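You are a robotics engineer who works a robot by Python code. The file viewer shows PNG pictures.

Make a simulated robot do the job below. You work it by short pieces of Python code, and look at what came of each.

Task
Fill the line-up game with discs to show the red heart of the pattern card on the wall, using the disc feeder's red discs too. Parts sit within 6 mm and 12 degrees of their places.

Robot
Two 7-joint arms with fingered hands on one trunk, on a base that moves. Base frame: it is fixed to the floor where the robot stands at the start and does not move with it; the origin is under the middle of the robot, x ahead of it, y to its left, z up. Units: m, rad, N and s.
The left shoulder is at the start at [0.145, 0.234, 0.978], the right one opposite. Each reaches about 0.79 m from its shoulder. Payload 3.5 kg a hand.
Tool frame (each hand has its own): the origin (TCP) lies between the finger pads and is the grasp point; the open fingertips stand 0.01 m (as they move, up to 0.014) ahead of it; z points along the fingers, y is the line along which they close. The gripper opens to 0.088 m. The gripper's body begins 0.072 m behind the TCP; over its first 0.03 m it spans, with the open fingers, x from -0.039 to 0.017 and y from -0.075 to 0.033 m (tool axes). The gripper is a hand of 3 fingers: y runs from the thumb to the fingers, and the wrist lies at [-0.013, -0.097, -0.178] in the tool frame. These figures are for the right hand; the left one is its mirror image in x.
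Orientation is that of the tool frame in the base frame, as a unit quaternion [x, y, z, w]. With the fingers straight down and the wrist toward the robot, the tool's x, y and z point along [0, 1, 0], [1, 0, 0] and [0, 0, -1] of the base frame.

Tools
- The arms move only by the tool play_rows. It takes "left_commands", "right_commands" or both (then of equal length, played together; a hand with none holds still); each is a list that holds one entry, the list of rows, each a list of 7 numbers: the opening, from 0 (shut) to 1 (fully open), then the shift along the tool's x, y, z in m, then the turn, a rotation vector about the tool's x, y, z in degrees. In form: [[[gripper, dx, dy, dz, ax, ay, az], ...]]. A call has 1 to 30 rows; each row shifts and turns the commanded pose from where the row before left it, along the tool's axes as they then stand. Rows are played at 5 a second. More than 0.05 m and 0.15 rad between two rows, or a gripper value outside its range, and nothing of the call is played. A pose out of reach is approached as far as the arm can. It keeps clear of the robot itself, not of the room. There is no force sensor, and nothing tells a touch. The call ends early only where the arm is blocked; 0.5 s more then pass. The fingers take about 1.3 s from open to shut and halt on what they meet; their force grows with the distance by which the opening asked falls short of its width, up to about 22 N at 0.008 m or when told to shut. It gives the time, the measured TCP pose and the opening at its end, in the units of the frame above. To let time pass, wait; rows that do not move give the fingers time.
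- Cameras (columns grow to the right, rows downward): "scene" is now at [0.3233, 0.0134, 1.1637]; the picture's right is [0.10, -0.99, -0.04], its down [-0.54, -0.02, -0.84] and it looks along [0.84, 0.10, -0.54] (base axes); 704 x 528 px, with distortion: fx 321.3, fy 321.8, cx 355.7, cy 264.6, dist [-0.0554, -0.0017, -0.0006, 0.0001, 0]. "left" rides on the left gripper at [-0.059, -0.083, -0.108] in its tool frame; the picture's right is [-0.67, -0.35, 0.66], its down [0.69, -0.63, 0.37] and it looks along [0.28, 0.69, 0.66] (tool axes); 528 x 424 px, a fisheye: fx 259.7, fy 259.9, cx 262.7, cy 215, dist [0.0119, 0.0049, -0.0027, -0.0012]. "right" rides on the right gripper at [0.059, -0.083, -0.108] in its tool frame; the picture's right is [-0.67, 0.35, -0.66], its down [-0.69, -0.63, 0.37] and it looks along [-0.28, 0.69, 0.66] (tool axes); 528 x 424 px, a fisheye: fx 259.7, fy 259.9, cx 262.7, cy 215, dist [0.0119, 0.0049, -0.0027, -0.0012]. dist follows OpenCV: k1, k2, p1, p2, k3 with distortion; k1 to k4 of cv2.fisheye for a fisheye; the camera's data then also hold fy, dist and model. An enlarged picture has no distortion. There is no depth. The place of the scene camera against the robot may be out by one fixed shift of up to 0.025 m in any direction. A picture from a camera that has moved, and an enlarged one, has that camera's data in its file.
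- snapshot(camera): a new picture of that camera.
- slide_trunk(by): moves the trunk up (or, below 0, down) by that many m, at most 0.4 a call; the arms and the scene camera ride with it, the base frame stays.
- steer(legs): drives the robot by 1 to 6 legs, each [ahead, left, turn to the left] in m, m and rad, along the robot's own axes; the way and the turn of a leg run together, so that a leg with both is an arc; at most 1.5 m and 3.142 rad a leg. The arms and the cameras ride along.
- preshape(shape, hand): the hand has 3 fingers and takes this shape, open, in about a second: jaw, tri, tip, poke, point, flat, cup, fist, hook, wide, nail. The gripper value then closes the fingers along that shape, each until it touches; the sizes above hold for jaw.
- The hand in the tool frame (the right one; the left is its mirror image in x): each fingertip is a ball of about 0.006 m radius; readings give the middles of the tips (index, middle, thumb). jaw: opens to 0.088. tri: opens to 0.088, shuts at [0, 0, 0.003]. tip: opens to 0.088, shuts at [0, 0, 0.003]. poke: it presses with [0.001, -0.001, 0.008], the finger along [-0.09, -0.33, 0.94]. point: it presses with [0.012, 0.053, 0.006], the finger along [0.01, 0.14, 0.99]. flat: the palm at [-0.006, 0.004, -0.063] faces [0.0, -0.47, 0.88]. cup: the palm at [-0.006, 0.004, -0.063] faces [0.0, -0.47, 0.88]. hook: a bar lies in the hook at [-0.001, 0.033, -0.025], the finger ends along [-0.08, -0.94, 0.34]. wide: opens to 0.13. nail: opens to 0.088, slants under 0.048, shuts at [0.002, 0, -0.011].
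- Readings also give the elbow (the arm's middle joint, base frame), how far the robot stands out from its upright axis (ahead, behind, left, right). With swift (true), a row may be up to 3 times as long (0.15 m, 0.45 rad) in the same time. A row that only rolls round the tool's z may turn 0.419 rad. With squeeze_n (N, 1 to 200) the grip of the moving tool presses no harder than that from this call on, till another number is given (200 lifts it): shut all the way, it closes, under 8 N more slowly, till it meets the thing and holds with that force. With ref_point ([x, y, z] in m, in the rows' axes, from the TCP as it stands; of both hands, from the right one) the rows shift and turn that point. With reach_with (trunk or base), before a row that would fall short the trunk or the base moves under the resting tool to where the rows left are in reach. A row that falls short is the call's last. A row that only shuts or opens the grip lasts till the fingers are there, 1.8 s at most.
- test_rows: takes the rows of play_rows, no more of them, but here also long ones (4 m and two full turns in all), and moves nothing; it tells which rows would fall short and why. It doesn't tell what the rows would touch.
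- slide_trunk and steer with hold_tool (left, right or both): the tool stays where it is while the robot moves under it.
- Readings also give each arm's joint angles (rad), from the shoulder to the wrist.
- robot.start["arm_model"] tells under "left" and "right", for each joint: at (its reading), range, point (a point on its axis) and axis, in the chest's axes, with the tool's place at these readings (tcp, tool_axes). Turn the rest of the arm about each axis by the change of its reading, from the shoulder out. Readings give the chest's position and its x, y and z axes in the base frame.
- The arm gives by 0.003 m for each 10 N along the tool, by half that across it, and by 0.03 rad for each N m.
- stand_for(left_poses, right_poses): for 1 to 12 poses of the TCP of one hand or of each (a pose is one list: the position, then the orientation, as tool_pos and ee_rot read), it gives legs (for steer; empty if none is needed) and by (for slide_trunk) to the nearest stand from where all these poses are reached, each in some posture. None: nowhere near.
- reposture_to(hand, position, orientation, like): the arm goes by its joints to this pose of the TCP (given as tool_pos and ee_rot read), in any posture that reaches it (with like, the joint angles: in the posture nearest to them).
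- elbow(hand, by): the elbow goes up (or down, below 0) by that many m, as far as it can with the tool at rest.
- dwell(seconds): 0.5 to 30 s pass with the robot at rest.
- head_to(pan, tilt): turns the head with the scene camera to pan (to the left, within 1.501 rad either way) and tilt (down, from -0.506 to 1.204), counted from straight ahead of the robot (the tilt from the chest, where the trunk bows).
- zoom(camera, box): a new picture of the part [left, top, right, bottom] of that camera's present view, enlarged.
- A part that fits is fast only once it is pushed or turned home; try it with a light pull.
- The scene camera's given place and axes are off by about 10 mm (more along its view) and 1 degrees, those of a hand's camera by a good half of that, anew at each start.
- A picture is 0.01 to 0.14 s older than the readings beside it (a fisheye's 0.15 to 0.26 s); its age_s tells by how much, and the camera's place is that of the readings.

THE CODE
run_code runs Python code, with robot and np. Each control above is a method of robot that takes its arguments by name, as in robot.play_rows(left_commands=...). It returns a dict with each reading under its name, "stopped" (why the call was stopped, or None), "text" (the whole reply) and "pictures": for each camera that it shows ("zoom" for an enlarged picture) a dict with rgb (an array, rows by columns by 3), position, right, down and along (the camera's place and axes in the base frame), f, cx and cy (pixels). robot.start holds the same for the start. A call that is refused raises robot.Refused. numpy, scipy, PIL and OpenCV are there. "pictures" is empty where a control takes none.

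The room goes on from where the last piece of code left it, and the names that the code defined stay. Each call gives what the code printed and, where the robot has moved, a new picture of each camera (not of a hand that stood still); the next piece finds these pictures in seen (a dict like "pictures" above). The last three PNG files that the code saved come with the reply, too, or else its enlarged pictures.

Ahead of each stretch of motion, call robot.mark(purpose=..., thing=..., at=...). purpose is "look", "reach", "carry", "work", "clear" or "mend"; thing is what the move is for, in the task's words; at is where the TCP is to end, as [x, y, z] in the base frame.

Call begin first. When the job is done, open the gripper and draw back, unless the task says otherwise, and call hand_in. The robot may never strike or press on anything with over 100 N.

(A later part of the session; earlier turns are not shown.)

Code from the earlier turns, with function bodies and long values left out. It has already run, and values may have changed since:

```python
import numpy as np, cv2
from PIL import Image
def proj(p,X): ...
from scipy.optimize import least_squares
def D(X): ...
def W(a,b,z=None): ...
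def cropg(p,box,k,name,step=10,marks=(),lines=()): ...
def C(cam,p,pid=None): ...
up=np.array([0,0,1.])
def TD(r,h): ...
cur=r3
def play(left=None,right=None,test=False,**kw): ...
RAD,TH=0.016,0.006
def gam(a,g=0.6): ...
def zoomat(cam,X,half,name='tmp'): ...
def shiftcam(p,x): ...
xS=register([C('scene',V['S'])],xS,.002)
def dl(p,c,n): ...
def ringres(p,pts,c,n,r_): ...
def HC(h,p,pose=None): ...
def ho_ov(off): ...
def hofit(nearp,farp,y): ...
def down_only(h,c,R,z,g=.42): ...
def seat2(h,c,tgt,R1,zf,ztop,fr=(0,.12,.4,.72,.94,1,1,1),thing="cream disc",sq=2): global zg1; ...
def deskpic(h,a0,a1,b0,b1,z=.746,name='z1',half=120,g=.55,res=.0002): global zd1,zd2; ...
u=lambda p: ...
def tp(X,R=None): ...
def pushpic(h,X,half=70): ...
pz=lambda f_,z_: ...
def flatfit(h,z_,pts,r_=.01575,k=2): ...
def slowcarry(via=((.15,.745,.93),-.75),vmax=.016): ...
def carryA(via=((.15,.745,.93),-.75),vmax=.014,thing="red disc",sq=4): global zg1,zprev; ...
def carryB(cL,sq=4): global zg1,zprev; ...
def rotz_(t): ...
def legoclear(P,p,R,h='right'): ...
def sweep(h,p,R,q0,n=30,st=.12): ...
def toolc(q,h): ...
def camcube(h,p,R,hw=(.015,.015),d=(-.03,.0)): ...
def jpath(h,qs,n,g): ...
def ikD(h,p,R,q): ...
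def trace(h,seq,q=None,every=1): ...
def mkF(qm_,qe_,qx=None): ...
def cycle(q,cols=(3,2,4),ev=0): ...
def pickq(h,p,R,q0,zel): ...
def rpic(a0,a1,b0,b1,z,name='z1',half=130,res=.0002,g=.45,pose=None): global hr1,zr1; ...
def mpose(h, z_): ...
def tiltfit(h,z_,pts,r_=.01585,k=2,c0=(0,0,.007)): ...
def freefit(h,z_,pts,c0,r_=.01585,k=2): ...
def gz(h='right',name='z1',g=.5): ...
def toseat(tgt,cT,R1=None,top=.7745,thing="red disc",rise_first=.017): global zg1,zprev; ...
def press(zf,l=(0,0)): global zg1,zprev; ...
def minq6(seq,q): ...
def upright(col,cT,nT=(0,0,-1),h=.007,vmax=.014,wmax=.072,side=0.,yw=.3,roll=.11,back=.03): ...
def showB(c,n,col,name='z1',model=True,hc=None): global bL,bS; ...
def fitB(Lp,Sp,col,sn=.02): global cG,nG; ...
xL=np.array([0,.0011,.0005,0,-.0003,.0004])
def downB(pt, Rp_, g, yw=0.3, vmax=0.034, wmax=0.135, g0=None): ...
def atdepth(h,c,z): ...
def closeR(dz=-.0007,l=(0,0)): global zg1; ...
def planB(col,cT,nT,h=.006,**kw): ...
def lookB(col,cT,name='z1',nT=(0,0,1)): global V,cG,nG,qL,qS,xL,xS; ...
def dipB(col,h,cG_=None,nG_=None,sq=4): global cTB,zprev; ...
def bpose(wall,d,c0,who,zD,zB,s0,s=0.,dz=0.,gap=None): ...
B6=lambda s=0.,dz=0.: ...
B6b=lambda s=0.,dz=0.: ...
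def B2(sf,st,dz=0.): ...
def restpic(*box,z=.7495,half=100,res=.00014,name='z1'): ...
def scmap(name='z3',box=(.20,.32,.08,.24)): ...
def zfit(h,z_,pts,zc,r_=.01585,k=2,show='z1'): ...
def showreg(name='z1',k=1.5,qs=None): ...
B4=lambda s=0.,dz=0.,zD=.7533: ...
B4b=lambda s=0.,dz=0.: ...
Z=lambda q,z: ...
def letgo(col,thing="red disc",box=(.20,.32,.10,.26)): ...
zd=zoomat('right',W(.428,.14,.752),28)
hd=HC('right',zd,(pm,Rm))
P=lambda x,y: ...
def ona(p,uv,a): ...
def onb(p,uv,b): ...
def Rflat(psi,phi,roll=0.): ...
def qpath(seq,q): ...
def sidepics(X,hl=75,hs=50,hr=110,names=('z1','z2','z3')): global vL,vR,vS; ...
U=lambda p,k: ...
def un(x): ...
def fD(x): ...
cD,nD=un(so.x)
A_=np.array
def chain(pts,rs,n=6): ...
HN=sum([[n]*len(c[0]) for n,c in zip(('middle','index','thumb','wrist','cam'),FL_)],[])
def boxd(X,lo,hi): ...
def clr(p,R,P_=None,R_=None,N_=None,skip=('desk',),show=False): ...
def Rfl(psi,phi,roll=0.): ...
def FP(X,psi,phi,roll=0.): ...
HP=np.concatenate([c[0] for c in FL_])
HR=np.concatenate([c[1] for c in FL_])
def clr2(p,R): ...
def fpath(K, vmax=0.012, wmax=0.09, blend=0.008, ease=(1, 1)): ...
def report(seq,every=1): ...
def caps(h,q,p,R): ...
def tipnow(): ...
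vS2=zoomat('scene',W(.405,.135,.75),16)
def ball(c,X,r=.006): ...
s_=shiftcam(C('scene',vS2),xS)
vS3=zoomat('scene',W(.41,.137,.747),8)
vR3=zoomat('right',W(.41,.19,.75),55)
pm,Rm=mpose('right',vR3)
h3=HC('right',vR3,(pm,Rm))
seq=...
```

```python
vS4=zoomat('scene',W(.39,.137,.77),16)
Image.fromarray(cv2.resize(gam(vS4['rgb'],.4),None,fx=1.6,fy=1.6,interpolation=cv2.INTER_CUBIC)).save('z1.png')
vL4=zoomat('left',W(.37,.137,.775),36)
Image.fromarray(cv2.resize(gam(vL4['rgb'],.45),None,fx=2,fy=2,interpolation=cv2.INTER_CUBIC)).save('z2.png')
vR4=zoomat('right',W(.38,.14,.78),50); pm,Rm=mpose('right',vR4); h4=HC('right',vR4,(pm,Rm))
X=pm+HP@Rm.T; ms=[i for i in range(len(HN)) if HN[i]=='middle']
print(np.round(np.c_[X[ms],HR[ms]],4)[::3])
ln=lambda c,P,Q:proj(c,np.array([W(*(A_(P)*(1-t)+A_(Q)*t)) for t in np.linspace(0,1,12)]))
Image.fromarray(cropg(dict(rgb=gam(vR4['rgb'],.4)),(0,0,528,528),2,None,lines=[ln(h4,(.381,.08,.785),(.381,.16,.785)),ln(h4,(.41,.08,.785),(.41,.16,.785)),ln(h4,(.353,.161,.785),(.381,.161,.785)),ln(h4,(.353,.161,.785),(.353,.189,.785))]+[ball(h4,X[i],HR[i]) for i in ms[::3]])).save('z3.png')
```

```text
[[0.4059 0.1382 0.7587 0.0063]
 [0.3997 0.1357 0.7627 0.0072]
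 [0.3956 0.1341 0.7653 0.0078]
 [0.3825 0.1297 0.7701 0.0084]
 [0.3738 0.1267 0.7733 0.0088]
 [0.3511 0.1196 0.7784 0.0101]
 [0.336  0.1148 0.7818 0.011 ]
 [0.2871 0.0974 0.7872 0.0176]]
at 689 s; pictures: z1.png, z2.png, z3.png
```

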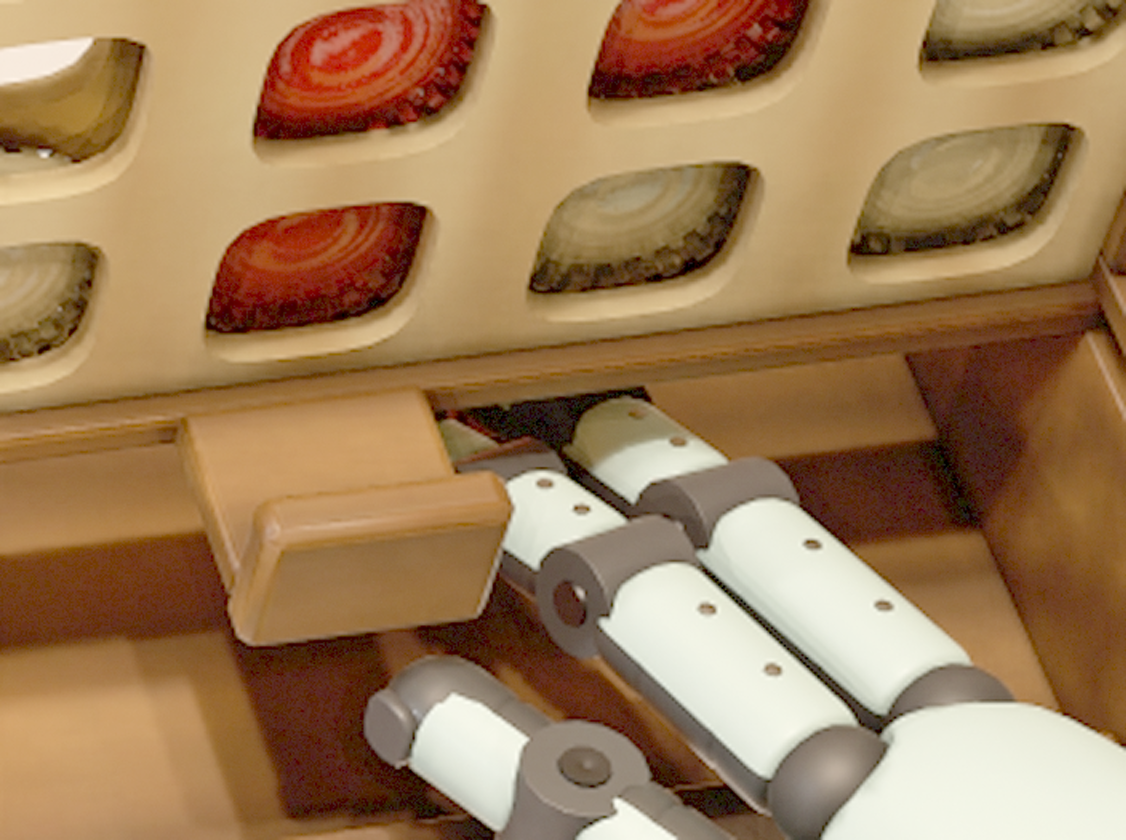

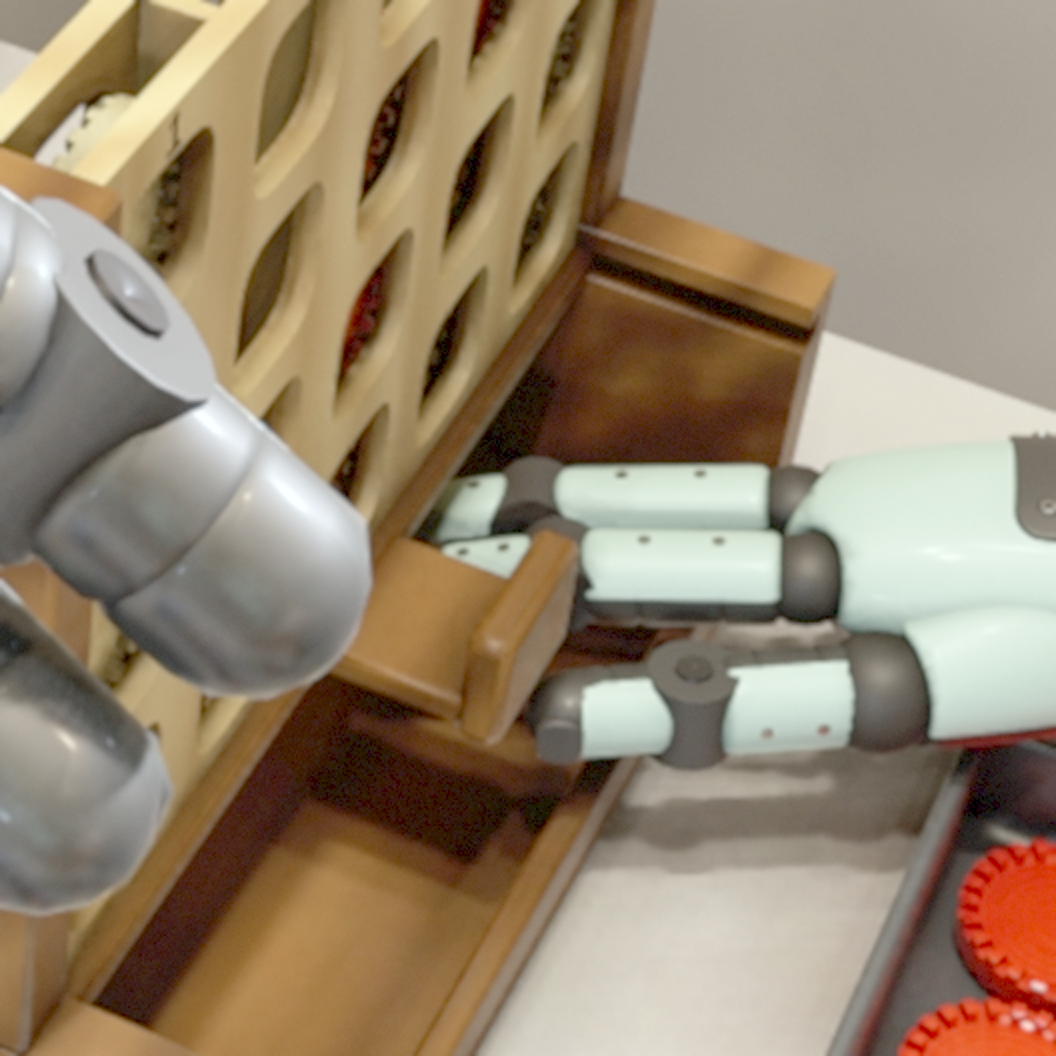

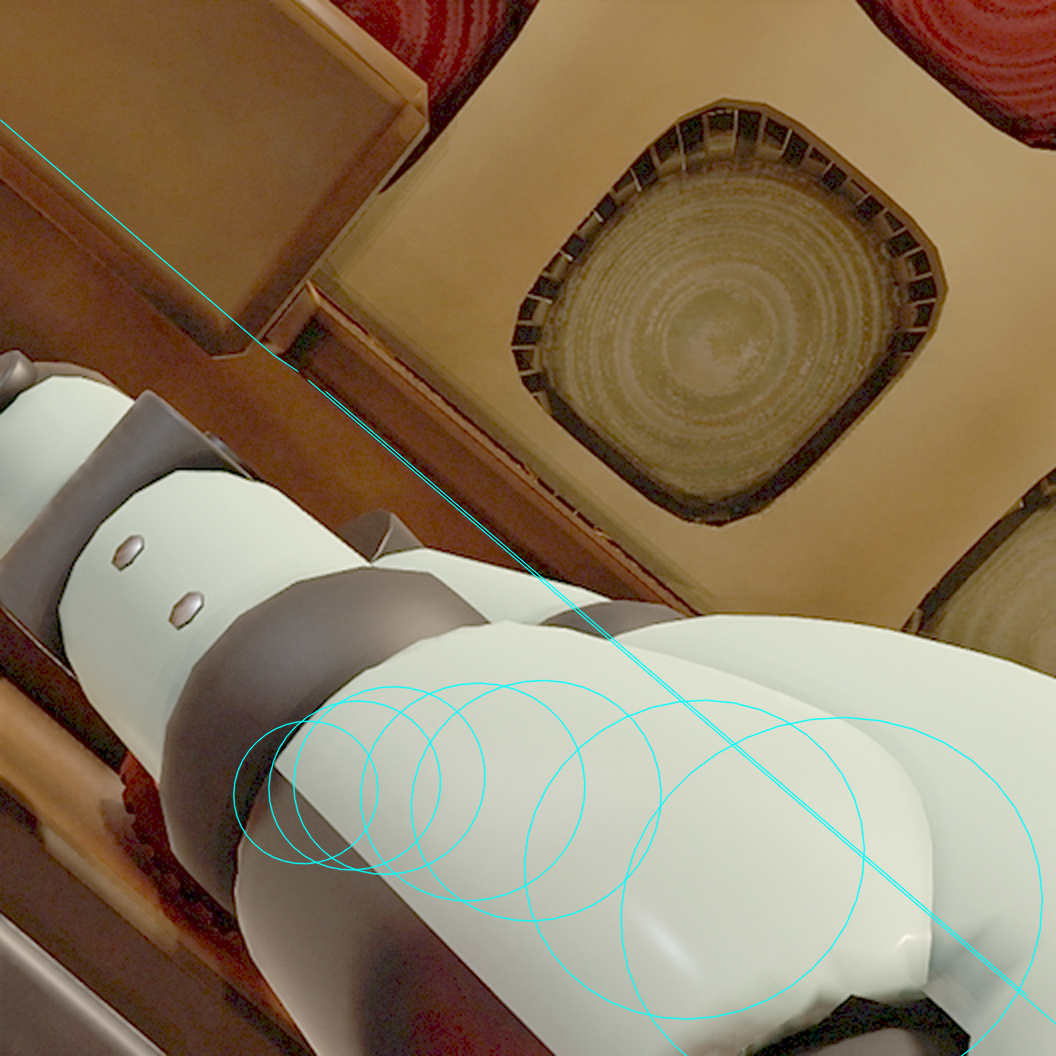

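```python
seq=fpath([((.4117,.1368,.7600),.32,.28,.2)],vmax=.003,wmax=.03,blend=.001)
report(seq,2); o=play(right=seq); tipnow()
p,R=TD(cur,'right'); tb=p+R@np.array(cur['right_fingertips'][1])
if abs(tb[0]-.4127)<.0016 and tb[2]>.7575:
    seq=fpath([((.4105,.1366,.7565),.32,.315,.2),((.405,.1355,.7530),.32,.37,.2),((.398,.134,.7526),.32,.415,.2),((.392,.132,.7526),.32,.465,.2)],vmax=.003,wmax=.03,blend=.001)
    report(seq,2); o=play(right=seq); tipnow()
vS4=zoomat('scene',W(.39,.137,.76),20)
Image.fromarray(cv2.resize(gam(vS4['rgb'],.4),None,fx=1.6,fy=1.6,interpolation=cv2.INTER_CUBIC)).save('z1.png')
```

```text
0 [0.4059 0.1374 0.76  ]    btray 3.4(thumb), slider 4.2(middle), tab 6.1(thumb), stem 6.3(thumb), lip 11.0(thumb)
2 [0.4108 0.1369 0.76  ]    btray 2.1(thumb), slider 2.7(middle), tab 5.1(thumb), stem 5.4(thumb), lip 10.2(thumb)
3 [0.4117 0.1368 0.76  ]    btray 1.8(thumb), slider 2.6(middle), tab 5.0(thumb), stem 5.3(thumb), lip 10.0(thumb)
right 4 rows lego 0.012 margin 0.99 dq 0.02 err 0.0001 [ 0.61  0.76 -1.05  1.02  0.75  0.16  0.48] elbow [-0.03  0.01  1.  ]
right t=690.0 [0.3374 0.1353 0.7104] err [ 2.2 -0.1 -0.4] open 0.0807 tips [0.01, 0.0809, -0.0214] [0.034, 0.048, -0.04] q [ 0.64  0.76 -1.08  1.    0.74  0.17  0.49]
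tips [[0.4002, 0.1525, 0.7639], [0.4146, 0.1385, 0.7589], [0.3578, 0.1646, 0.7719]] defl [0.9 0.5 0.9] [0. 0. 0.] [0. 0. 0.]
    btray 1.7(thumb), slider 3.0(middle), tab 4.9(thumb), stem 5.2(thumb), lip 9.5(thumb)
at 691 s; pictures: scene, right, z1.png
```

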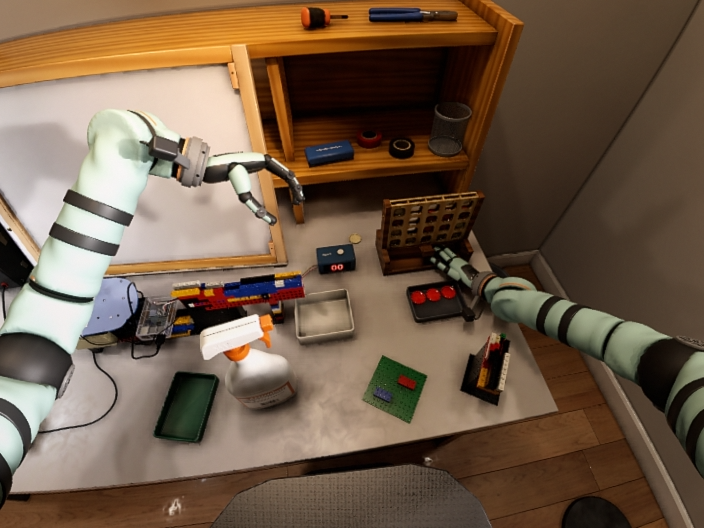

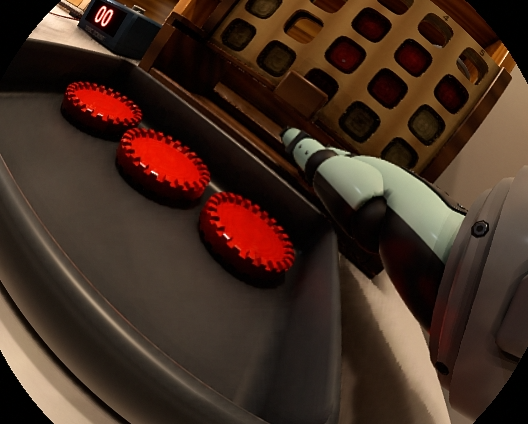

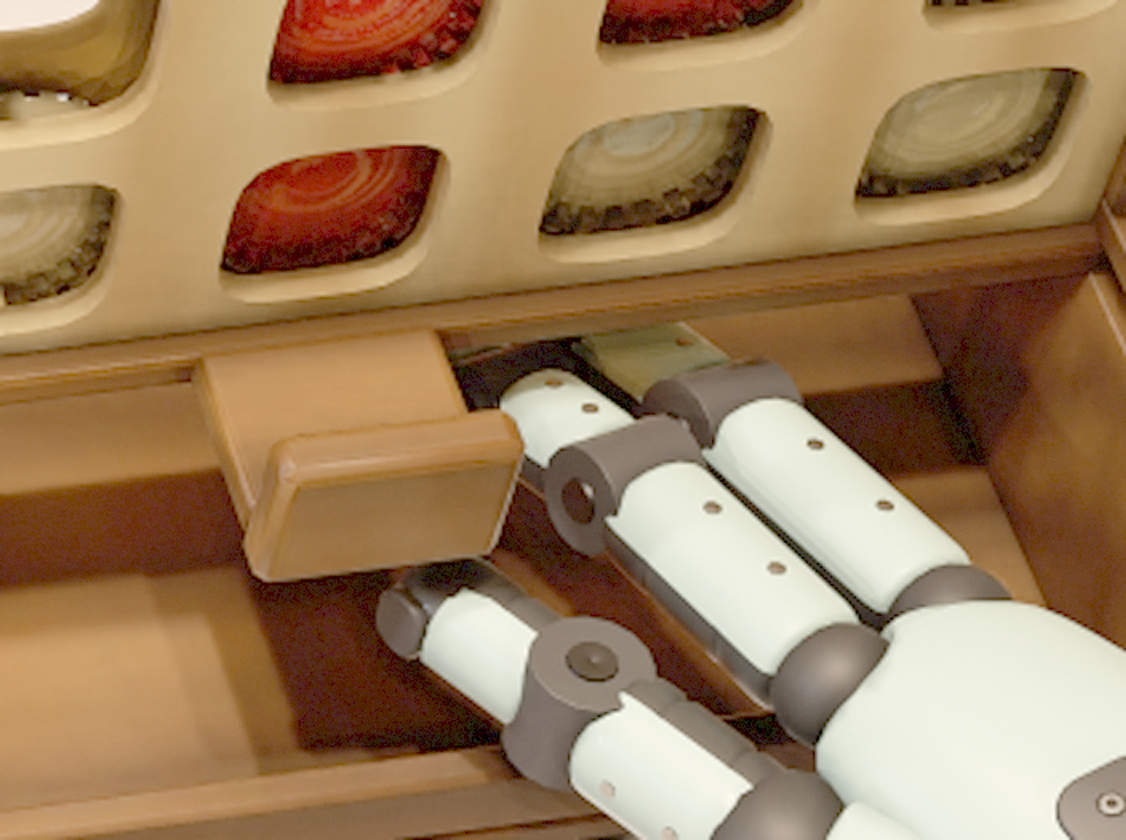

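```python
seq=fpath([((.4100,.1366,.7565),.32,.315,.2),((.405,.1355,.7532),.32,.37,.2),((.398,.134,.7526),.32,.415,.2),((.390,.1315,.7526),.32,.48,.2)],vmax=.003,wmax=.03,blend=.001)
report(seq,2); o=play(right=seq); tipnow()
vS4=zoomat('scene',W(.39,.137,.76),20)
Image.fromarray(cv2.resize(gam(vS4['rgb'],.4),None,fx=1.6,fy=1.6,interpolation=cv2.INTER_CUBIC)).save('z1.png')
```

```text
0 [0.4113 0.1368 0.7593]    btray 2.0(thumb), slider 3.1(middle), tab 5.4(thumb), stem 5.7(thumb), lip 9.7(thumb)
2 [0.4083 0.1362 0.7554]    btray 4.0(thumb), slider 5.9(middle), tab 7.6(thumb), stem 8.0(thumb), lip 8.4(thumb)
4 [0.4036 0.1352 0.7531]    btray 6.7(thumb), lip 8.0(thumb), slider 8.3(middle), tab 9.2(thumb), stem 9.6(thumb)
6 [0.3983 0.134  0.7526]    lip 9.0(thumb), btray 9.4(thumb), slider 10.0(middle), tab 10.2(thumb), stem 10.7(thumb)
8 [0.3931 0.1325 0.7526]    lip 11.3(index), slider 11.4(middle), tab 11.6(thumb), stem 12.3(thumb), btray 12.8(thumb)
10 [0.39   0.1315 0.7526]    lip 10.7(index), slider 12.4(middle), tab 12.8(thumb), stem 13.6(thumb), desk 13.7(middle)
right 11 rows lego 0.007 margin 0.99 dq 0.04 err 0.0001 [ 0.62  0.88 -1.06  1.24  0.86 -0.17  0.59] elbow [-0.04 -0.02  1.03]
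right t=695.6 [0.3072 0.1271 0.7222] err [ 1.6 -0.4  3.3] open 0.0807 tips [0.01, 0.0809, -0.0214] [0.034, 0.048, -0.04] q [ 0.64  0.88 -1.08  1.23  0.84 -0.15  0.61]
tips [[0.3786, 0.1469, 0.7624], [0.3917, 0.1309, 0.7571], [0.3383, 0.1598, 0.7772]] defl [-0.4  0.3 -0.9] [0. 0. 0.] [0. 0. 0.]
    slider 8.7(middle), tab 9.8(thumb), stem 10.6(thumb), lip 14.4(index), frame 16.9(middle)
at 696 s; pictures: scene, right, z1.png
```

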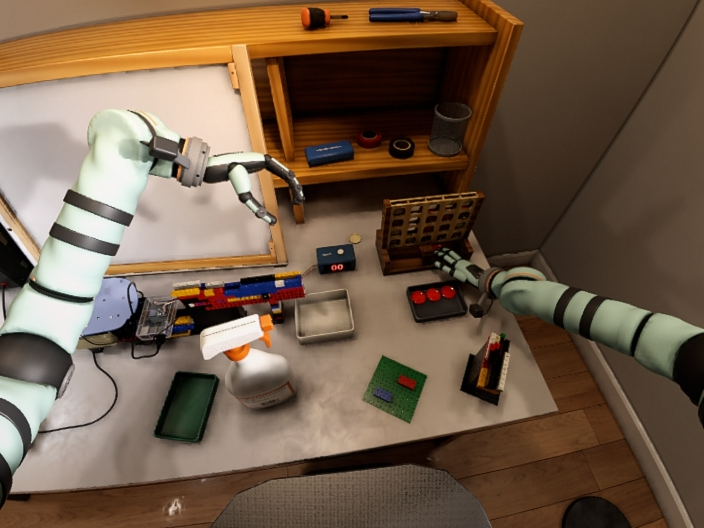

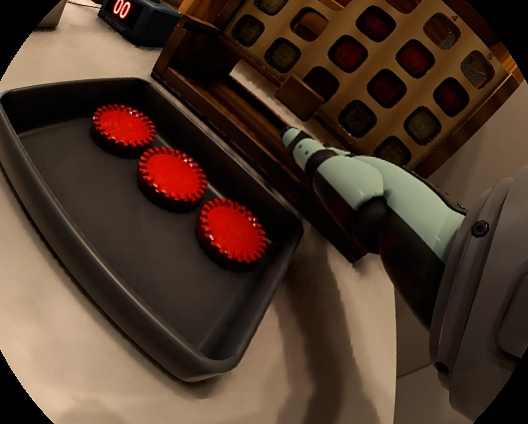

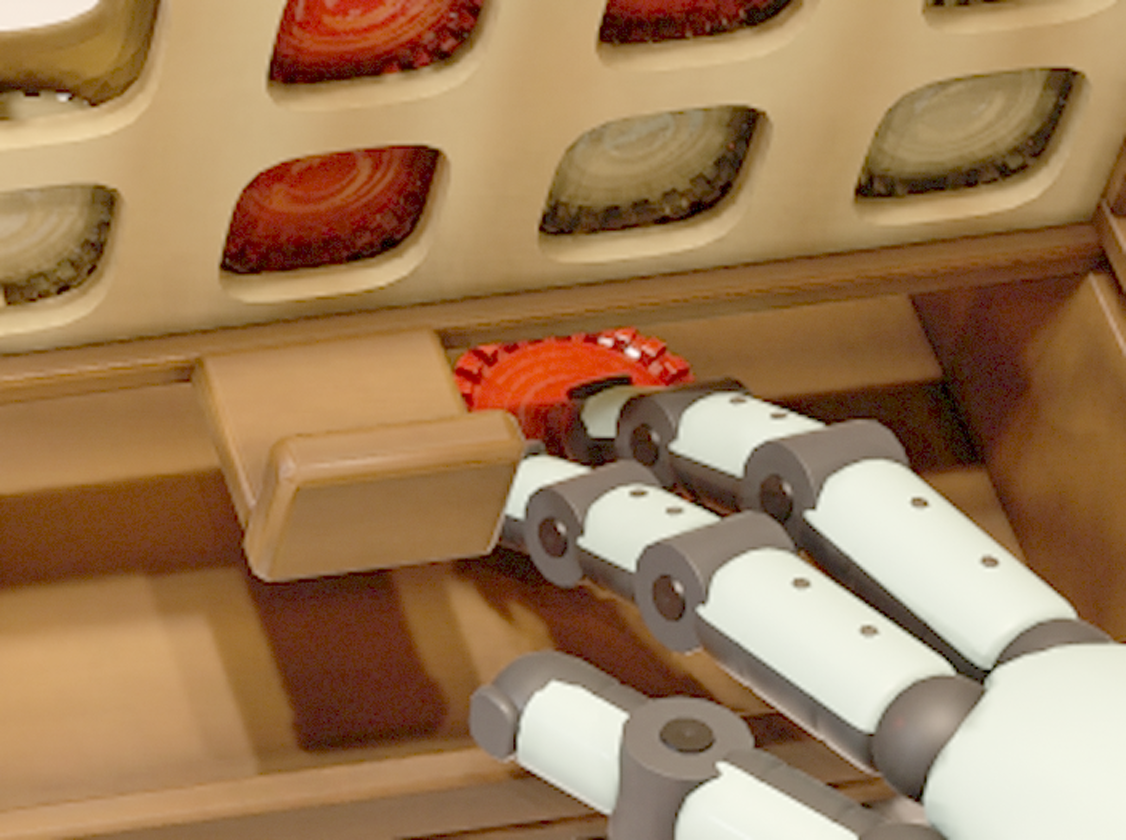

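```python
s_=shiftcam(C('scene',vS4),xS)
pts=[U(p_,1.6) for p_ in [(456,385),(459,365),(470,350),(492,341),(615,329),(640,331),(665,342),(682,357),(691,375)]]
so=least_squares(lambda x:ringres(s_,pts,W(x[0],x[1],.7495),up,.0159),[.397,.132],x_scale=1e-3); print(so.x,np.round(so.fun,1))
Image.fromarray(cropg(dict(rgb=gam(vS4['rgb'],.4)),(220,150,520,380),4,None,lines=dl(s_,W(*so.x,.7465),up))).save('z1.png')
aL,zF=.349,.7435
def dpose(th,b0):
    u=A_([np.cos(th),0,np.sin(th)]); n=A_([-np.sin(th),0,np.cos(th)])
    if th<=np.pi/2: f=A_([aL+TH*np.sin(th),b0,zF])
    else: f=A_([aL+.0105*np.tan(th-np.pi/2),b0,zF])-TH*n
    return f,u,n
def ballat(th,rho,b0,pre=0.):
    f,u,n=dpose(th,b0); x,y=(.0378,.006-.006*rho) if rho<=1 else (.0318+.006*np.cos(rho-1),-.006*np.sin(rho-1))
    return f+u*(x-pre)+n*y
def dclr(p,R,th,b0):
    f,u,n=dpose(th,b0); c=f+u*.0159+n*TH/2; X=p+HP@R.T-c; h=X@n; r=np.linalg.norm(X-h[:,None]*n,axis=1)
    d=np.hypot(np.maximum(r-.0159,0),np.maximum(np.abs(h)-TH/2,0))-HR; HN_=np.array(HN)
    return {k:d[HN_==k].min() for k in ('index','thumb','middle')}
for thd in (0,15,30,45,60,75,90,100):
    th=np.radians(thd); res=[]
    for ps in (0,.1,.2,.3):
        for ph in np.arange(.4,1.05,.05):
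            for ro in (0,.15,.3,.45):
                X=ballat(th,th-(.85-ph) if thd else 0,.118); p,R,_=FP(X,ps,ph,ro); d=dclr(p,R,th,.118)
                res.append((min(clr2(p,R),d['index']+.002,d['thumb'])+d['middle'],ps,ph,ro,d['index'],d['middle']))
    res.sort(reverse=True)
    for r in res[:2]:
        X=ballat(th,th-(.85-r[2]) if thd else 0,.118); print(thd,np.round(X,4),np.round(r,4).tolist(),end=''); clr(*FP(X,*r[1:4])[:2],show=True)
```

```text
[0.397  0.1301] [ 1.3 -1.9 -2.   2.6  3.  -1.2 -2.7 -1.6  2.3]
0 [0.3868 0.118  0.7495] [0.0052, 0.3, 0.6, 0.45, 0.0054, -0.0022]    tab 7.5(thumb), stem 8.2(thumb), desk 11.5(middle), cheekR 11.8(middle), slider 12.9(index)
0 [0.3868 0.118  0.7495] [0.0047, 0.3, 0.75, 0.3, 0.0041, -0.0015]    tab 6.3(thumb), stem 7.0(thumb), slider 9.3(middle), cheekR 12.2(middle), desk 12.8(middle)
15 [0.3852 0.118  0.7602] [0.0085, 0.3, 0.4, 0.45, 0.0079, -0.0011]    slider 9.6(index), cheekR 12.4(middle), tab 14.1(thumb), stem 14.9(thumb), lip 15.1(middle)
15 [0.3853 0.118  0.7599] [0.0079, 0.3, 0.45, 0.45, 0.008, -0.0012]    slider 9.1(index), cheekR 12.4(middle), tab 12.7(thumb), stem 13.5(thumb), lip 16.4(middle)
30 [0.382  0.118  0.7672] [0.0047, 0.2, 0.4, 0.3, 0.0072, -0.0012]    slider 5.9(middle), lego 8.4(wrist), tab 13.9(thumb), frame 14.4(middle), stem 14.8(thumb)
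30 [0.382  0.118  0.7672] [0.0046, 0.2, 0.4, 0.15, 0.005, -0.0012]    slider 5.9(middle), lego 8.6(wrist), frame 14.3(middle), tab 16.6(thumb), stem 17.6(thumb)
45 [0.3772 0.118  0.773 ] [0.0041, 0.2, 0.4, 0.45, 0.0101, -0.0009]    slider 5.0(middle), lego 6.8(wrist), frame 13.5(middle), tab 16.0(thumb), stem 18.6(thumb)
45 [0.3772 0.118  0.773 ] [0.0041, 0.2, 0.4, 0.3, 0.0082, -0.0009]    slider 5.0(middle), lego 7.2(wrist), frame 13.5(middle), tab 18.4(thumb), cheekR 19.3(middle)
60 [0.371  0.118  0.7774] [0.0059, 0.3, 0.4, 0.45, 0.0108, -0.0003]    slider 6.2(middle), lego 6.2(cam), frame 14.7(middle), cheekR 17.0(middle), stem 21.5(index)
60 [0.3713 0.118  0.7773] [0.0058, 0.3, 0.45, 0.45, 0.0109, -0.0003]    slider 6.1(middle), lego 13.5(cam), frame 14.6(middle), cheekR 17.3(middle), stem 21.4(index)
75 [0.3643 0.118  0.7801] [0.0108, 0.3, 0.5, 0.45, 0.0122, -0.0003]    slider 11.1(middle), lego 17.5(cam), frame 18.9(middle), cheekR 19.7(middle), stem 21.2(index)
75 [0.3643 0.118  0.7801] [0.0108, 0.2, 0.5, 0.45, 0.0124, -0.0003]    slider 11.1(middle), lego 18.2(wrist), frame 18.9(middle), stem 20.3(index), tab 20.3(index)
90 [0.3577 0.118  0.7806] [0.0165, 0.0, 0.75, 0.45, 0.0148, -0.0003]    slider 17.4(middle), tab 17.8(index), stem 18.7(index), lip 21.7(middle), frame 24.8(middle)
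90 [0.3575 0.118  0.7808] [0.0165, 0.0, 0.7, 0.45, 0.0148, -0.0003]    slider 17.6(middle), tab 18.1(index), stem 18.8(index), lip 21.8(middle), frame 25.0(middle)
100 [0.3531 0.118  0.7816] [0.0165, 0.1, 0.6, 0.45, 0.0148, -0.0003]    tab 20.0(index), stem 20.3(index), lego 20.7(wrist), lip 21.6(middle), slider 21.8(middle)
100 [0.3534 0.118  0.7815] [0.0165, 0.0, 0.65, 0.45, 0.0148, -0.0003]    tab 19.0(index), stem 19.3(index), lip 21.5(middle), slider 21.5(middle), lego 27.1(wrist)
at 696 s; pictures: z1.png
```

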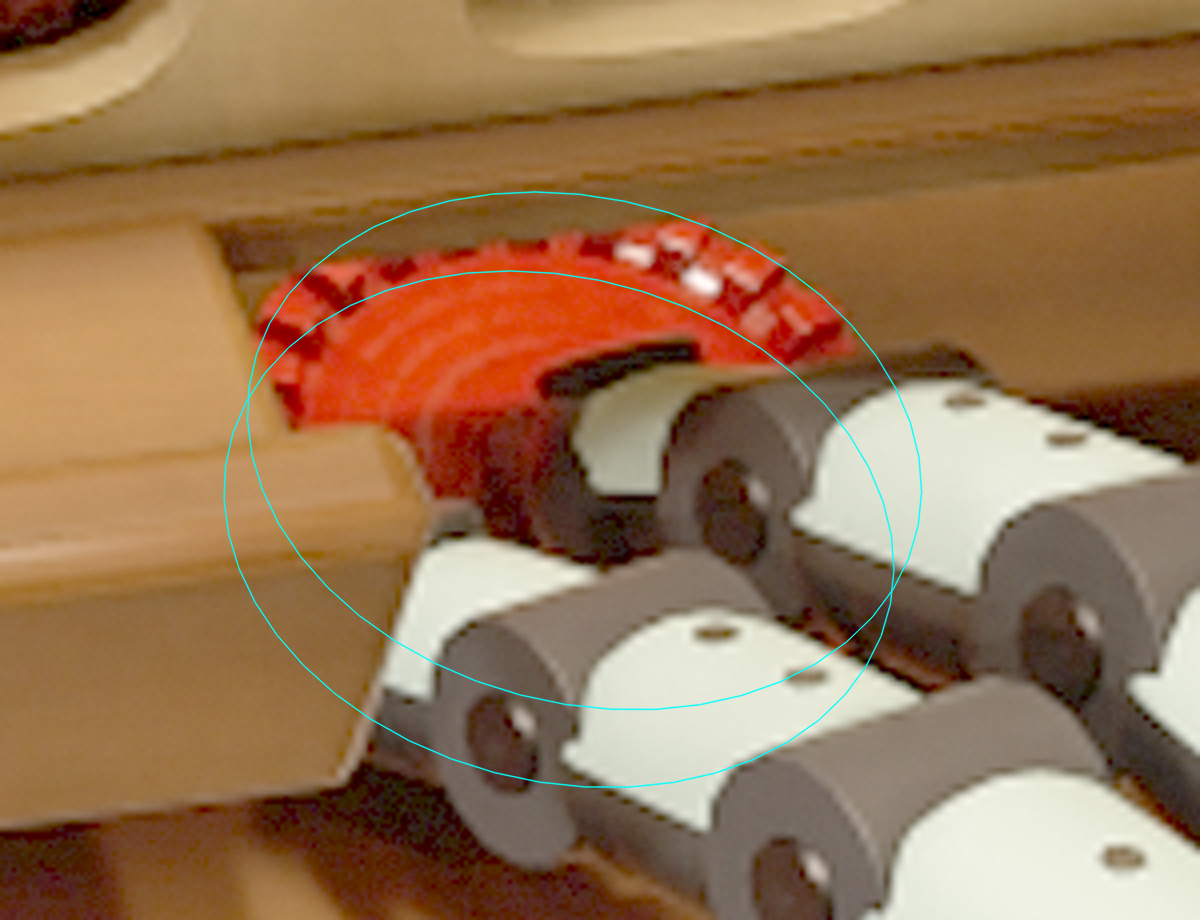

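```python
seq=fpath([((.382,.127,.7533),.32,.60,.22),((.372,.121,.7540),.29,.78,.26),((.3625,.1165,.7545),.25,.85,.3)],vmax=.005,wmax=.05,blend=.003)
report(seq,2)
for X,ph in (((.393,.116,.761),.55),((.393,.116,.7505),.7),((.390,.116,.750),.8),((.387,.116,.750),.85),((.387,.116,.750),.92)):
    for ps,ro in ((.25,.3),(.15,.3),(.25,.4)):
        p,R,_=FP(X,ps,ph,ro); print(X,ps,ph,ro,{k:round(v*1e3,1) for k,v in dclr(p,R,0,.116).items()},end=''); clr(p,R,show=True)
robot.mark(purpose='mend',thing='red disc in the catch tray of the line-up game',at=[float(v) for v in W(*seq[-1][0])])
o=play(right=seq); tipnow()
vS4=zoomat('scene',W(.372,.125,.755),20)
Image.fromarray(cv2.resize(gam(vS4['rgb'],.4),None,fx=1.6,fy=1.6,interpolation=cv2.INTER_CUBIC)).save('z1.png')
vL4=zoomat('left',W(.365,.12,.755),36)
Image.fromarray(cv2.resize(gam(vL4['rgb'],.45),None,fx=2,fy=2,interpolation=cv2.INTER_CUBIC)).save('z2.png')
vR4=zoomat('right',W(.365,.12,.752),60)
Image.fromarray(cv2.resize(gam(vR4['rgb'],.45),None,fx=2,fy=2,interpolation=cv2.INTER_CUBIC)).save('z3.png')
```

```text
0 [0.3889 0.1309 0.7527]    lip 10.9(index), slider 12.5(middle), tab 12.9(thumb), stem 13.7(thumb), desk 13.9(middle)
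2 [0.3828 0.1274 0.7532]    lip 10.9(index), slider 13.5(middle), tab 14.4(thumb), desk 15.3(middle), stem 15.3(thumb)
4 [0.3774 0.1243 0.7536]    lip 10.5(index), slider 15.1(middle), tab 15.7(thumb), desk 16.4(middle), stem 16.6(thumb)
6 [0.372  0.1211 0.754 ]    lip 9.3(index), slider 17.0(middle), tab 17.4(thumb), desk 17.5(middle), stem 18.3(thumb)
8 [0.364  0.1172 0.7544]    lip 5.9(index), desk 18.3(middle), cheekR 19.6(middle), tab 21.4(thumb), slider 22.1(middle)
9 [0.3625 0.1165 0.7545]    lip 5.2(middle), desk 18.5(middle), cheekR 19.5(middle), tab 22.1(thumb), stem 23.1(thumb)
right 10 rows lego 0.008 margin 1.08 dq 0.06 err 0.0002 [ 0.82  1.03 -1.24  1.43  1.25 -0.65  0.88] elbow [-0.02 -0.04  1.09]
(0.393, 0.116, 0.761) 0.25 0.55 0.3 {'index': np.float64(15.2), 'thumb': np.float64(37.4), 'middle': np.float64(10.3)}    slider 2.5(middle), tab 6.0(thumb), stem 6.6(thumb), frame 10.7(middle), cheekR 11.4(middle)
(0.393, 0.116, 0.761) 0.15 0.55 0.3 {'index': np.float64(16.0), 'thumb': np.float64(38.7), 'middle': np.float64(10.3)}    tab 0.4(thumb), stem 0.9(thumb), slider 2.7(middle), frame 11.0(middle), cheekR 16.5(middle)
(0.393, 0.116, 0.761) 0.25 0.55 0.4 {'index': np.float64(16.9), 'thumb': np.float64(40.1), 'middle': np.float64(10.3)}    slider 1.6(index), tab 5.0(thumb), stem 5.4(thumb), frame 10.1(index), cheekR 11.2(middle)
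(0.393, 0.116, 0.7505) 0.25 0.7 0.3 {'index': np.float64(7.6), 'thumb': np.float64(32.4), 'middle': np.float64(3.4)}    tab 3.7(thumb), stem 4.0(thumb), slider 6.0(middle), cheekR 11.2(middle), desk 13.4(middle)
(0.393, 0.116, 0.7505) 0.15 0.7 0.3 {'index': np.float64(8.8), 'thumb': np.float64(33.9), 'middle': np.float64(3.3)}    stem -0.4(thumb), tab -0.4(thumb), slider 6.4(middle), desk 13.4(middle), frame 14.8(middle)
(0.393, 0.116, 0.7505) 0.25 0.7 0.4 {'index': np.float64(9.2), 'thumb': np.float64(34.8), 'middle': np.float64(3.4)}    tab 3.0(thumb), stem 3.0(thumb), slider 5.9(index), cheekR 11.1(middle), desk 13.3(middle)
(0.39, 0.116, 0.75) 0.25 0.8 0.3 {'index': np.float64(6.6), 'thumb': np.float64(34.9), 'middle': np.float64(1.4)}    tab 2.6(thumb), stem 2.8(thumb), slider 5.3(middle), cheekR 13.2(middle), desk 13.6(middle)
(0.39, 0.116, 0.75) 0.15 0.8 0.3 {'index': np.float64(7.8), 'thumb': np.float64(36.3), 'middle': np.float64(1.3)}    stem -1.4(thumb), tab -1.4(thumb), slider 5.6(middle), desk 13.6(middle), frame 14.1(middle)
(0.39, 0.116, 0.75) 0.25 0.8 0.4 {'index': np.float64(8.2), 'thumb': np.float64(37.2), 'middle': np.float64(1.4)}    stem 2.1(thumb), tab 2.1(thumb), slider 5.3(middle), cheekR 13.1(middle), desk 13.6(middle)
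(0.387, 0.116, 0.75) 0.25 0.85 0.3 {'index': np.float64(5.8), 'thumb': np.float64(36.6), 'middle': np.float64(-0.8)}    tab 2.5(thumb), stem 2.9(thumb), slider 6.0(middle), desk 14.0(middle), frame 14.4(middle)
(0.387, 0.116, 0.75) 0.15 0.85 0.3 {'index': np.float64(6.8), 'thumb': np.float64(37.8), 'middle': np.float64(-0.9)}    tab -1.7(thumb), stem -1.6(thumb), slider 6.4(middle), desk 14.0(middle), frame 14.8(middle)
(0.387, 0.116, 0.75) 0.25 0.85 0.4 {'index': np.float64(7.3), 'thumb': np.float64(38.6), 'middle': np.float64(-0.8)}    tab 1.6(thumb), stem 1.7(thumb), slider 6.0(middle), desk 13.9(middle), frame 14.5(middle)
(0.387, 0.116, 0.75) 0.25 0.92 0.3 {'index': np.float64(6.2), 'thumb': np.float64(38.0), 'middle': np.float64(-0.7)}    tab 1.3(thumb), stem 1.4(thumb), slider 3.8(middle), frame 12.1(middle), desk 14.3(middle)
(0.387, 0.116, 0.75) 0.15 0.92 0.3 {'index': np.float64(7.2), 'thumb': np.float64(39.1), 'middle': np.float64(-0.7)}    stem -2.1(thumb), tab -2.1(thumb), slider 4.1(middle), frame 12.5(middle), desk 14.3(middle)
(0.387, 0.116, 0.75) 0.25 0.92 0.4 {'index': np.float64(7.7), 'thumb': np.float64(40.0), 'middle': np.float64(-0.7)}    stem 0.9(thumb), tab 0.9(thumb), slider 3.8(middle), frame 12.1(middle), desk 14.3(middle)
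right t=698.9 [0.2728 0.1245 0.7541] err [ 1.   0.9 -0.1] open 0.0807 tips [0.01, 0.0809, -0.0214] [0.034, 0.048, -0.04] q [ 0.84  1.03 -1.27  1.43  1.24 -0.62  0.88]
tips [[0.3557, 0.1351, 0.7646], [0.3635, 0.1177, 0.7549], [0.3255, 0.1533, 0.7922]] defl [-0.3  0.   0.2] [0. 0. 0.] [0. 0. 0.]
    lip 6.3(index), desk 19.1(middle), cheekR 20.6(middle), tab 21.3(thumb), slider 22.0(middle)
at 701 s; pictures: scene, right, z1.png, z2.png, z3.png
```

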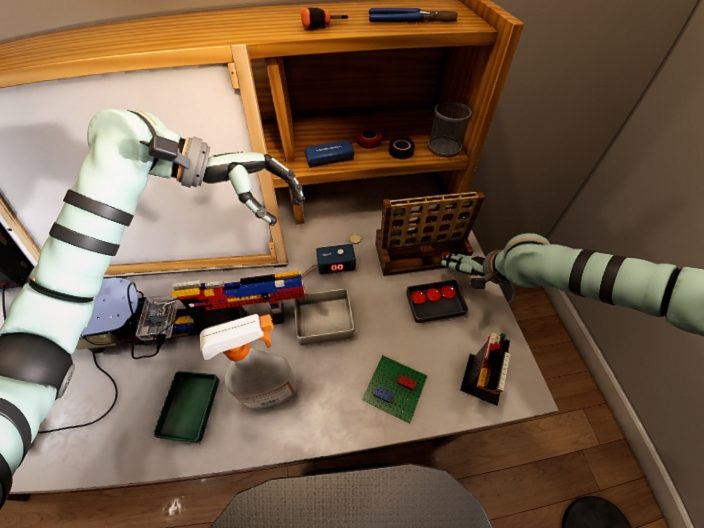

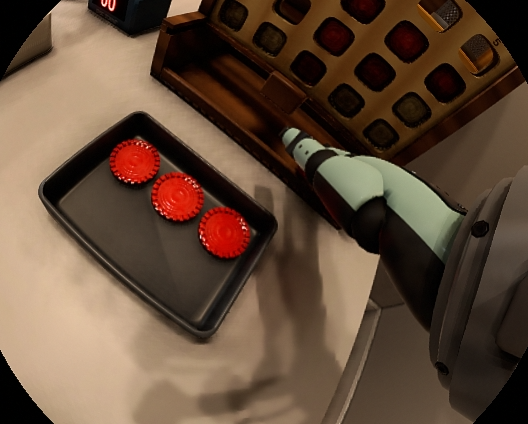

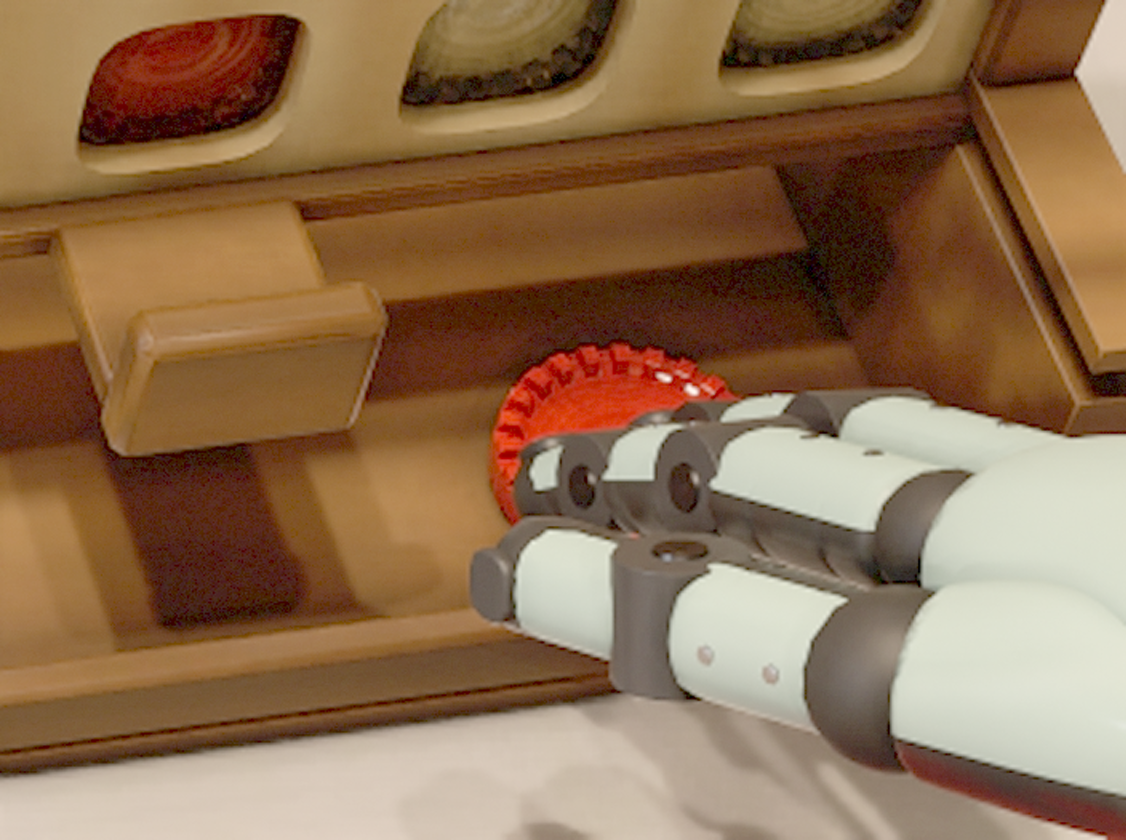

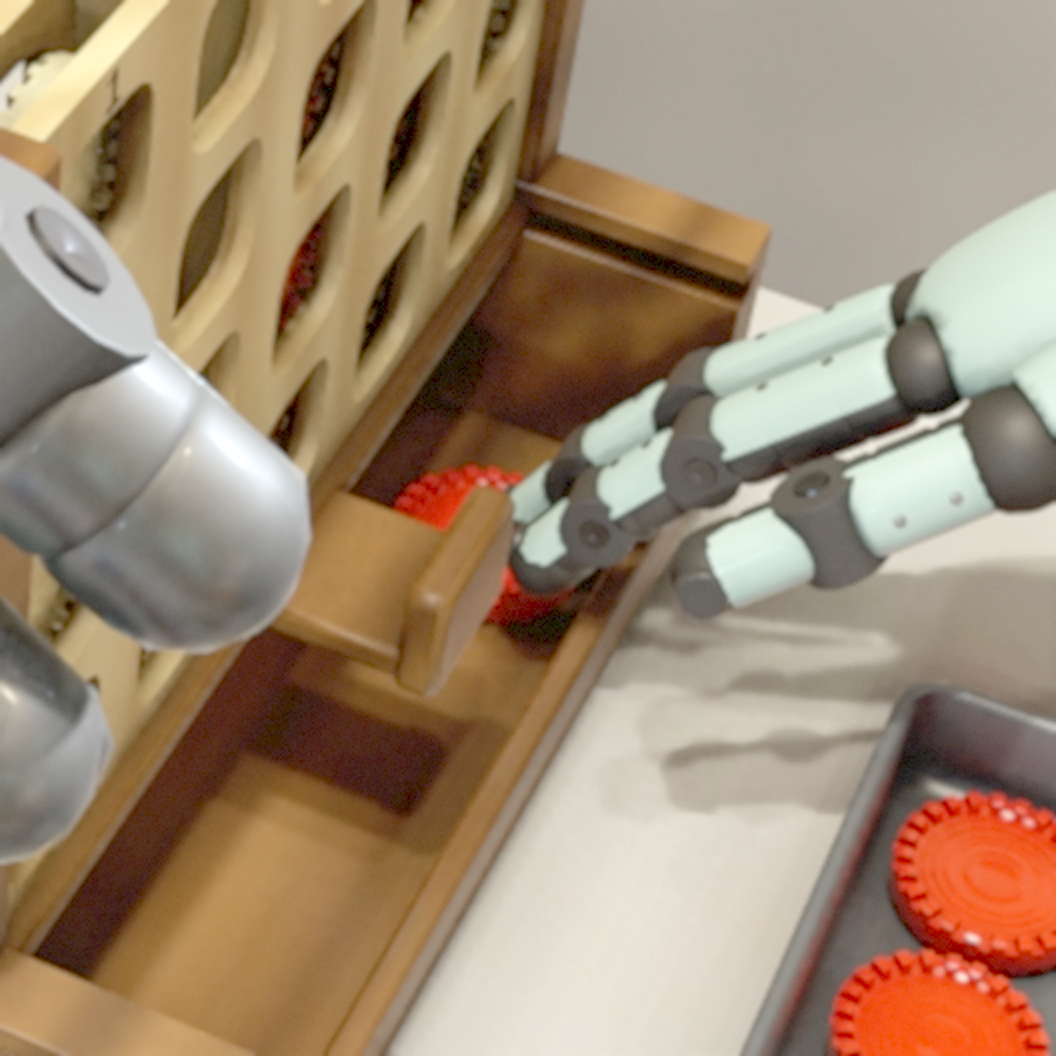

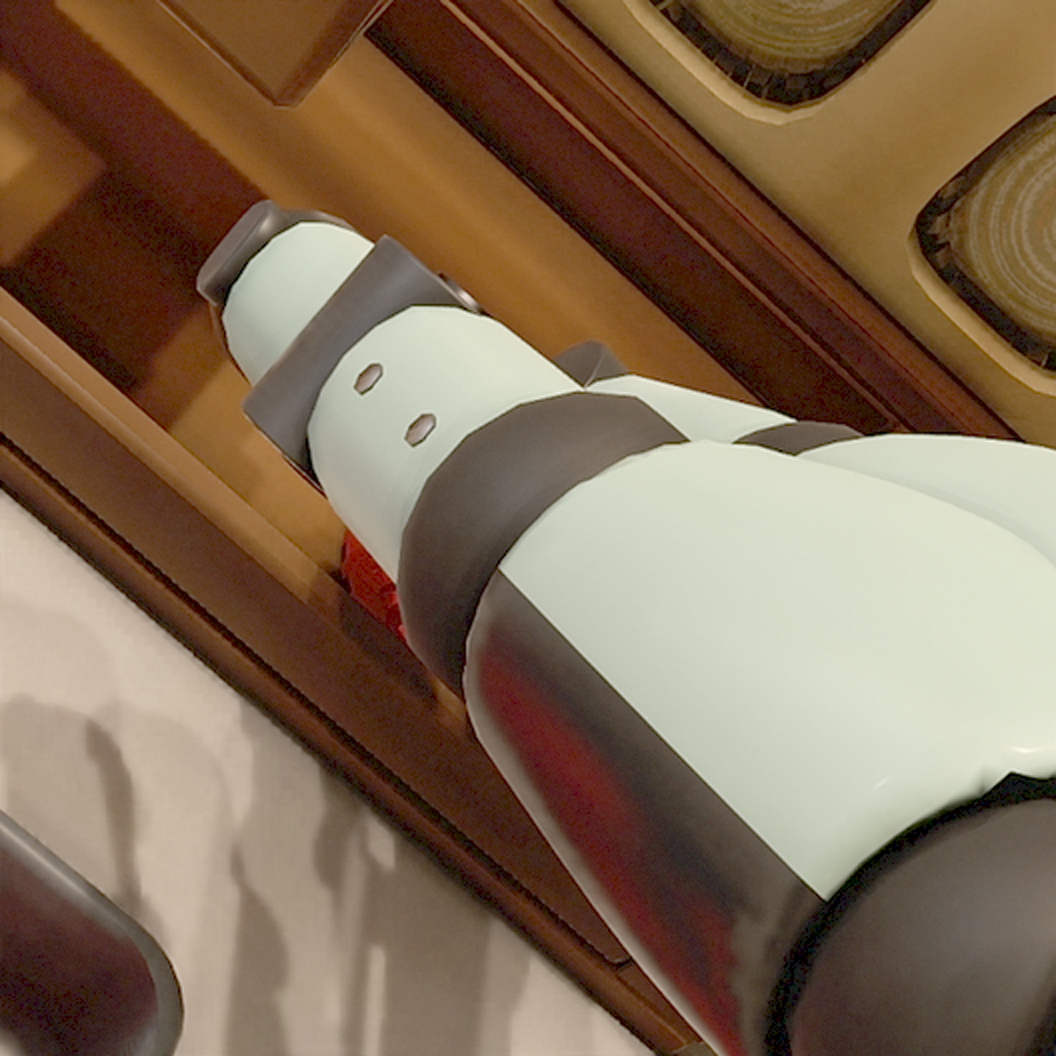

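```python
s_=shiftcam(C('scene',vS4),xS); l_=shiftcam(C('left',vL4),xL)
pts=[U(p_,1.6) for p_ in [(496,445),(498,420),(510,392),(530,370),(556,353),(590,345),(622,343),(657,348),(688,361),(718,380),(732,397)]]
ptl=[U(p_,2) for p_ in [(396,505),(410,487),(428,475),(450,468),(472,465),(497,467),(522,473)]]
so=least_squares(lambda x:ringres(s_,pts,W(x[0],x[1],.7492),up,.0159),[.37,.12],x_scale=1e-3); print(so.x,np.round(so.fun,1))
so2=least_squares(lambda x:np.r_[ringres(s_,pts,W(*x),up,.0159),ringres(l_,ptl,W(*x),up,.0159)],[.37,.12,.749],x_scale=1e-3); print(so2.x,np.round(so2.fun,1))
LN=lambda c:[ln(c,(a,.085,z),(a,.2,z)) for a,z in ((.349,.754),(.345,.754),(.345,.7395))]
Image.fromarray(cropg(dict(rgb=gam(vS4['rgb'],.4)),(150,170,520,500),3,None,lines=dl(s_,W(*so.x,.7463),up)+LN(s_))).save('z1.png')
Image.fromarray(cropg(dict(rgb=gam(vL4['rgb'],.4)),(150,180,400,430),4,None,lines=dl(l_,W(*so.x,.7463),up)+LN(l_))).save('z2.png')
pm,Rm=mpose('right',vR4); h4=HC('right',vR4,(pm,Rm))
Image.fromarray(cropg(dict(rgb=gam(vR4['rgb'],.4)),(50,180,350,480),3,None,lines=dl(h4,W(*so.x,.7463),up)+LN(h4))).save('z3.png')
```

```text
[0.3708 0.1159] [ 0.1  0.9  1.2  0.7 -0.8 -0.5 -1.2 -1.5 -0.3  0.6  3.2]
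[0.3719 0.1152 0.7476] [ 0.2  0.9  1.1  0.5 -1.  -0.8 -1.5 -1.9 -0.7  0.2  2.7  0.6  1.1  1.   1.   0.6  0.6  0.3]
at 701 s; pictures: z1.png, z2.png, z3.png
```

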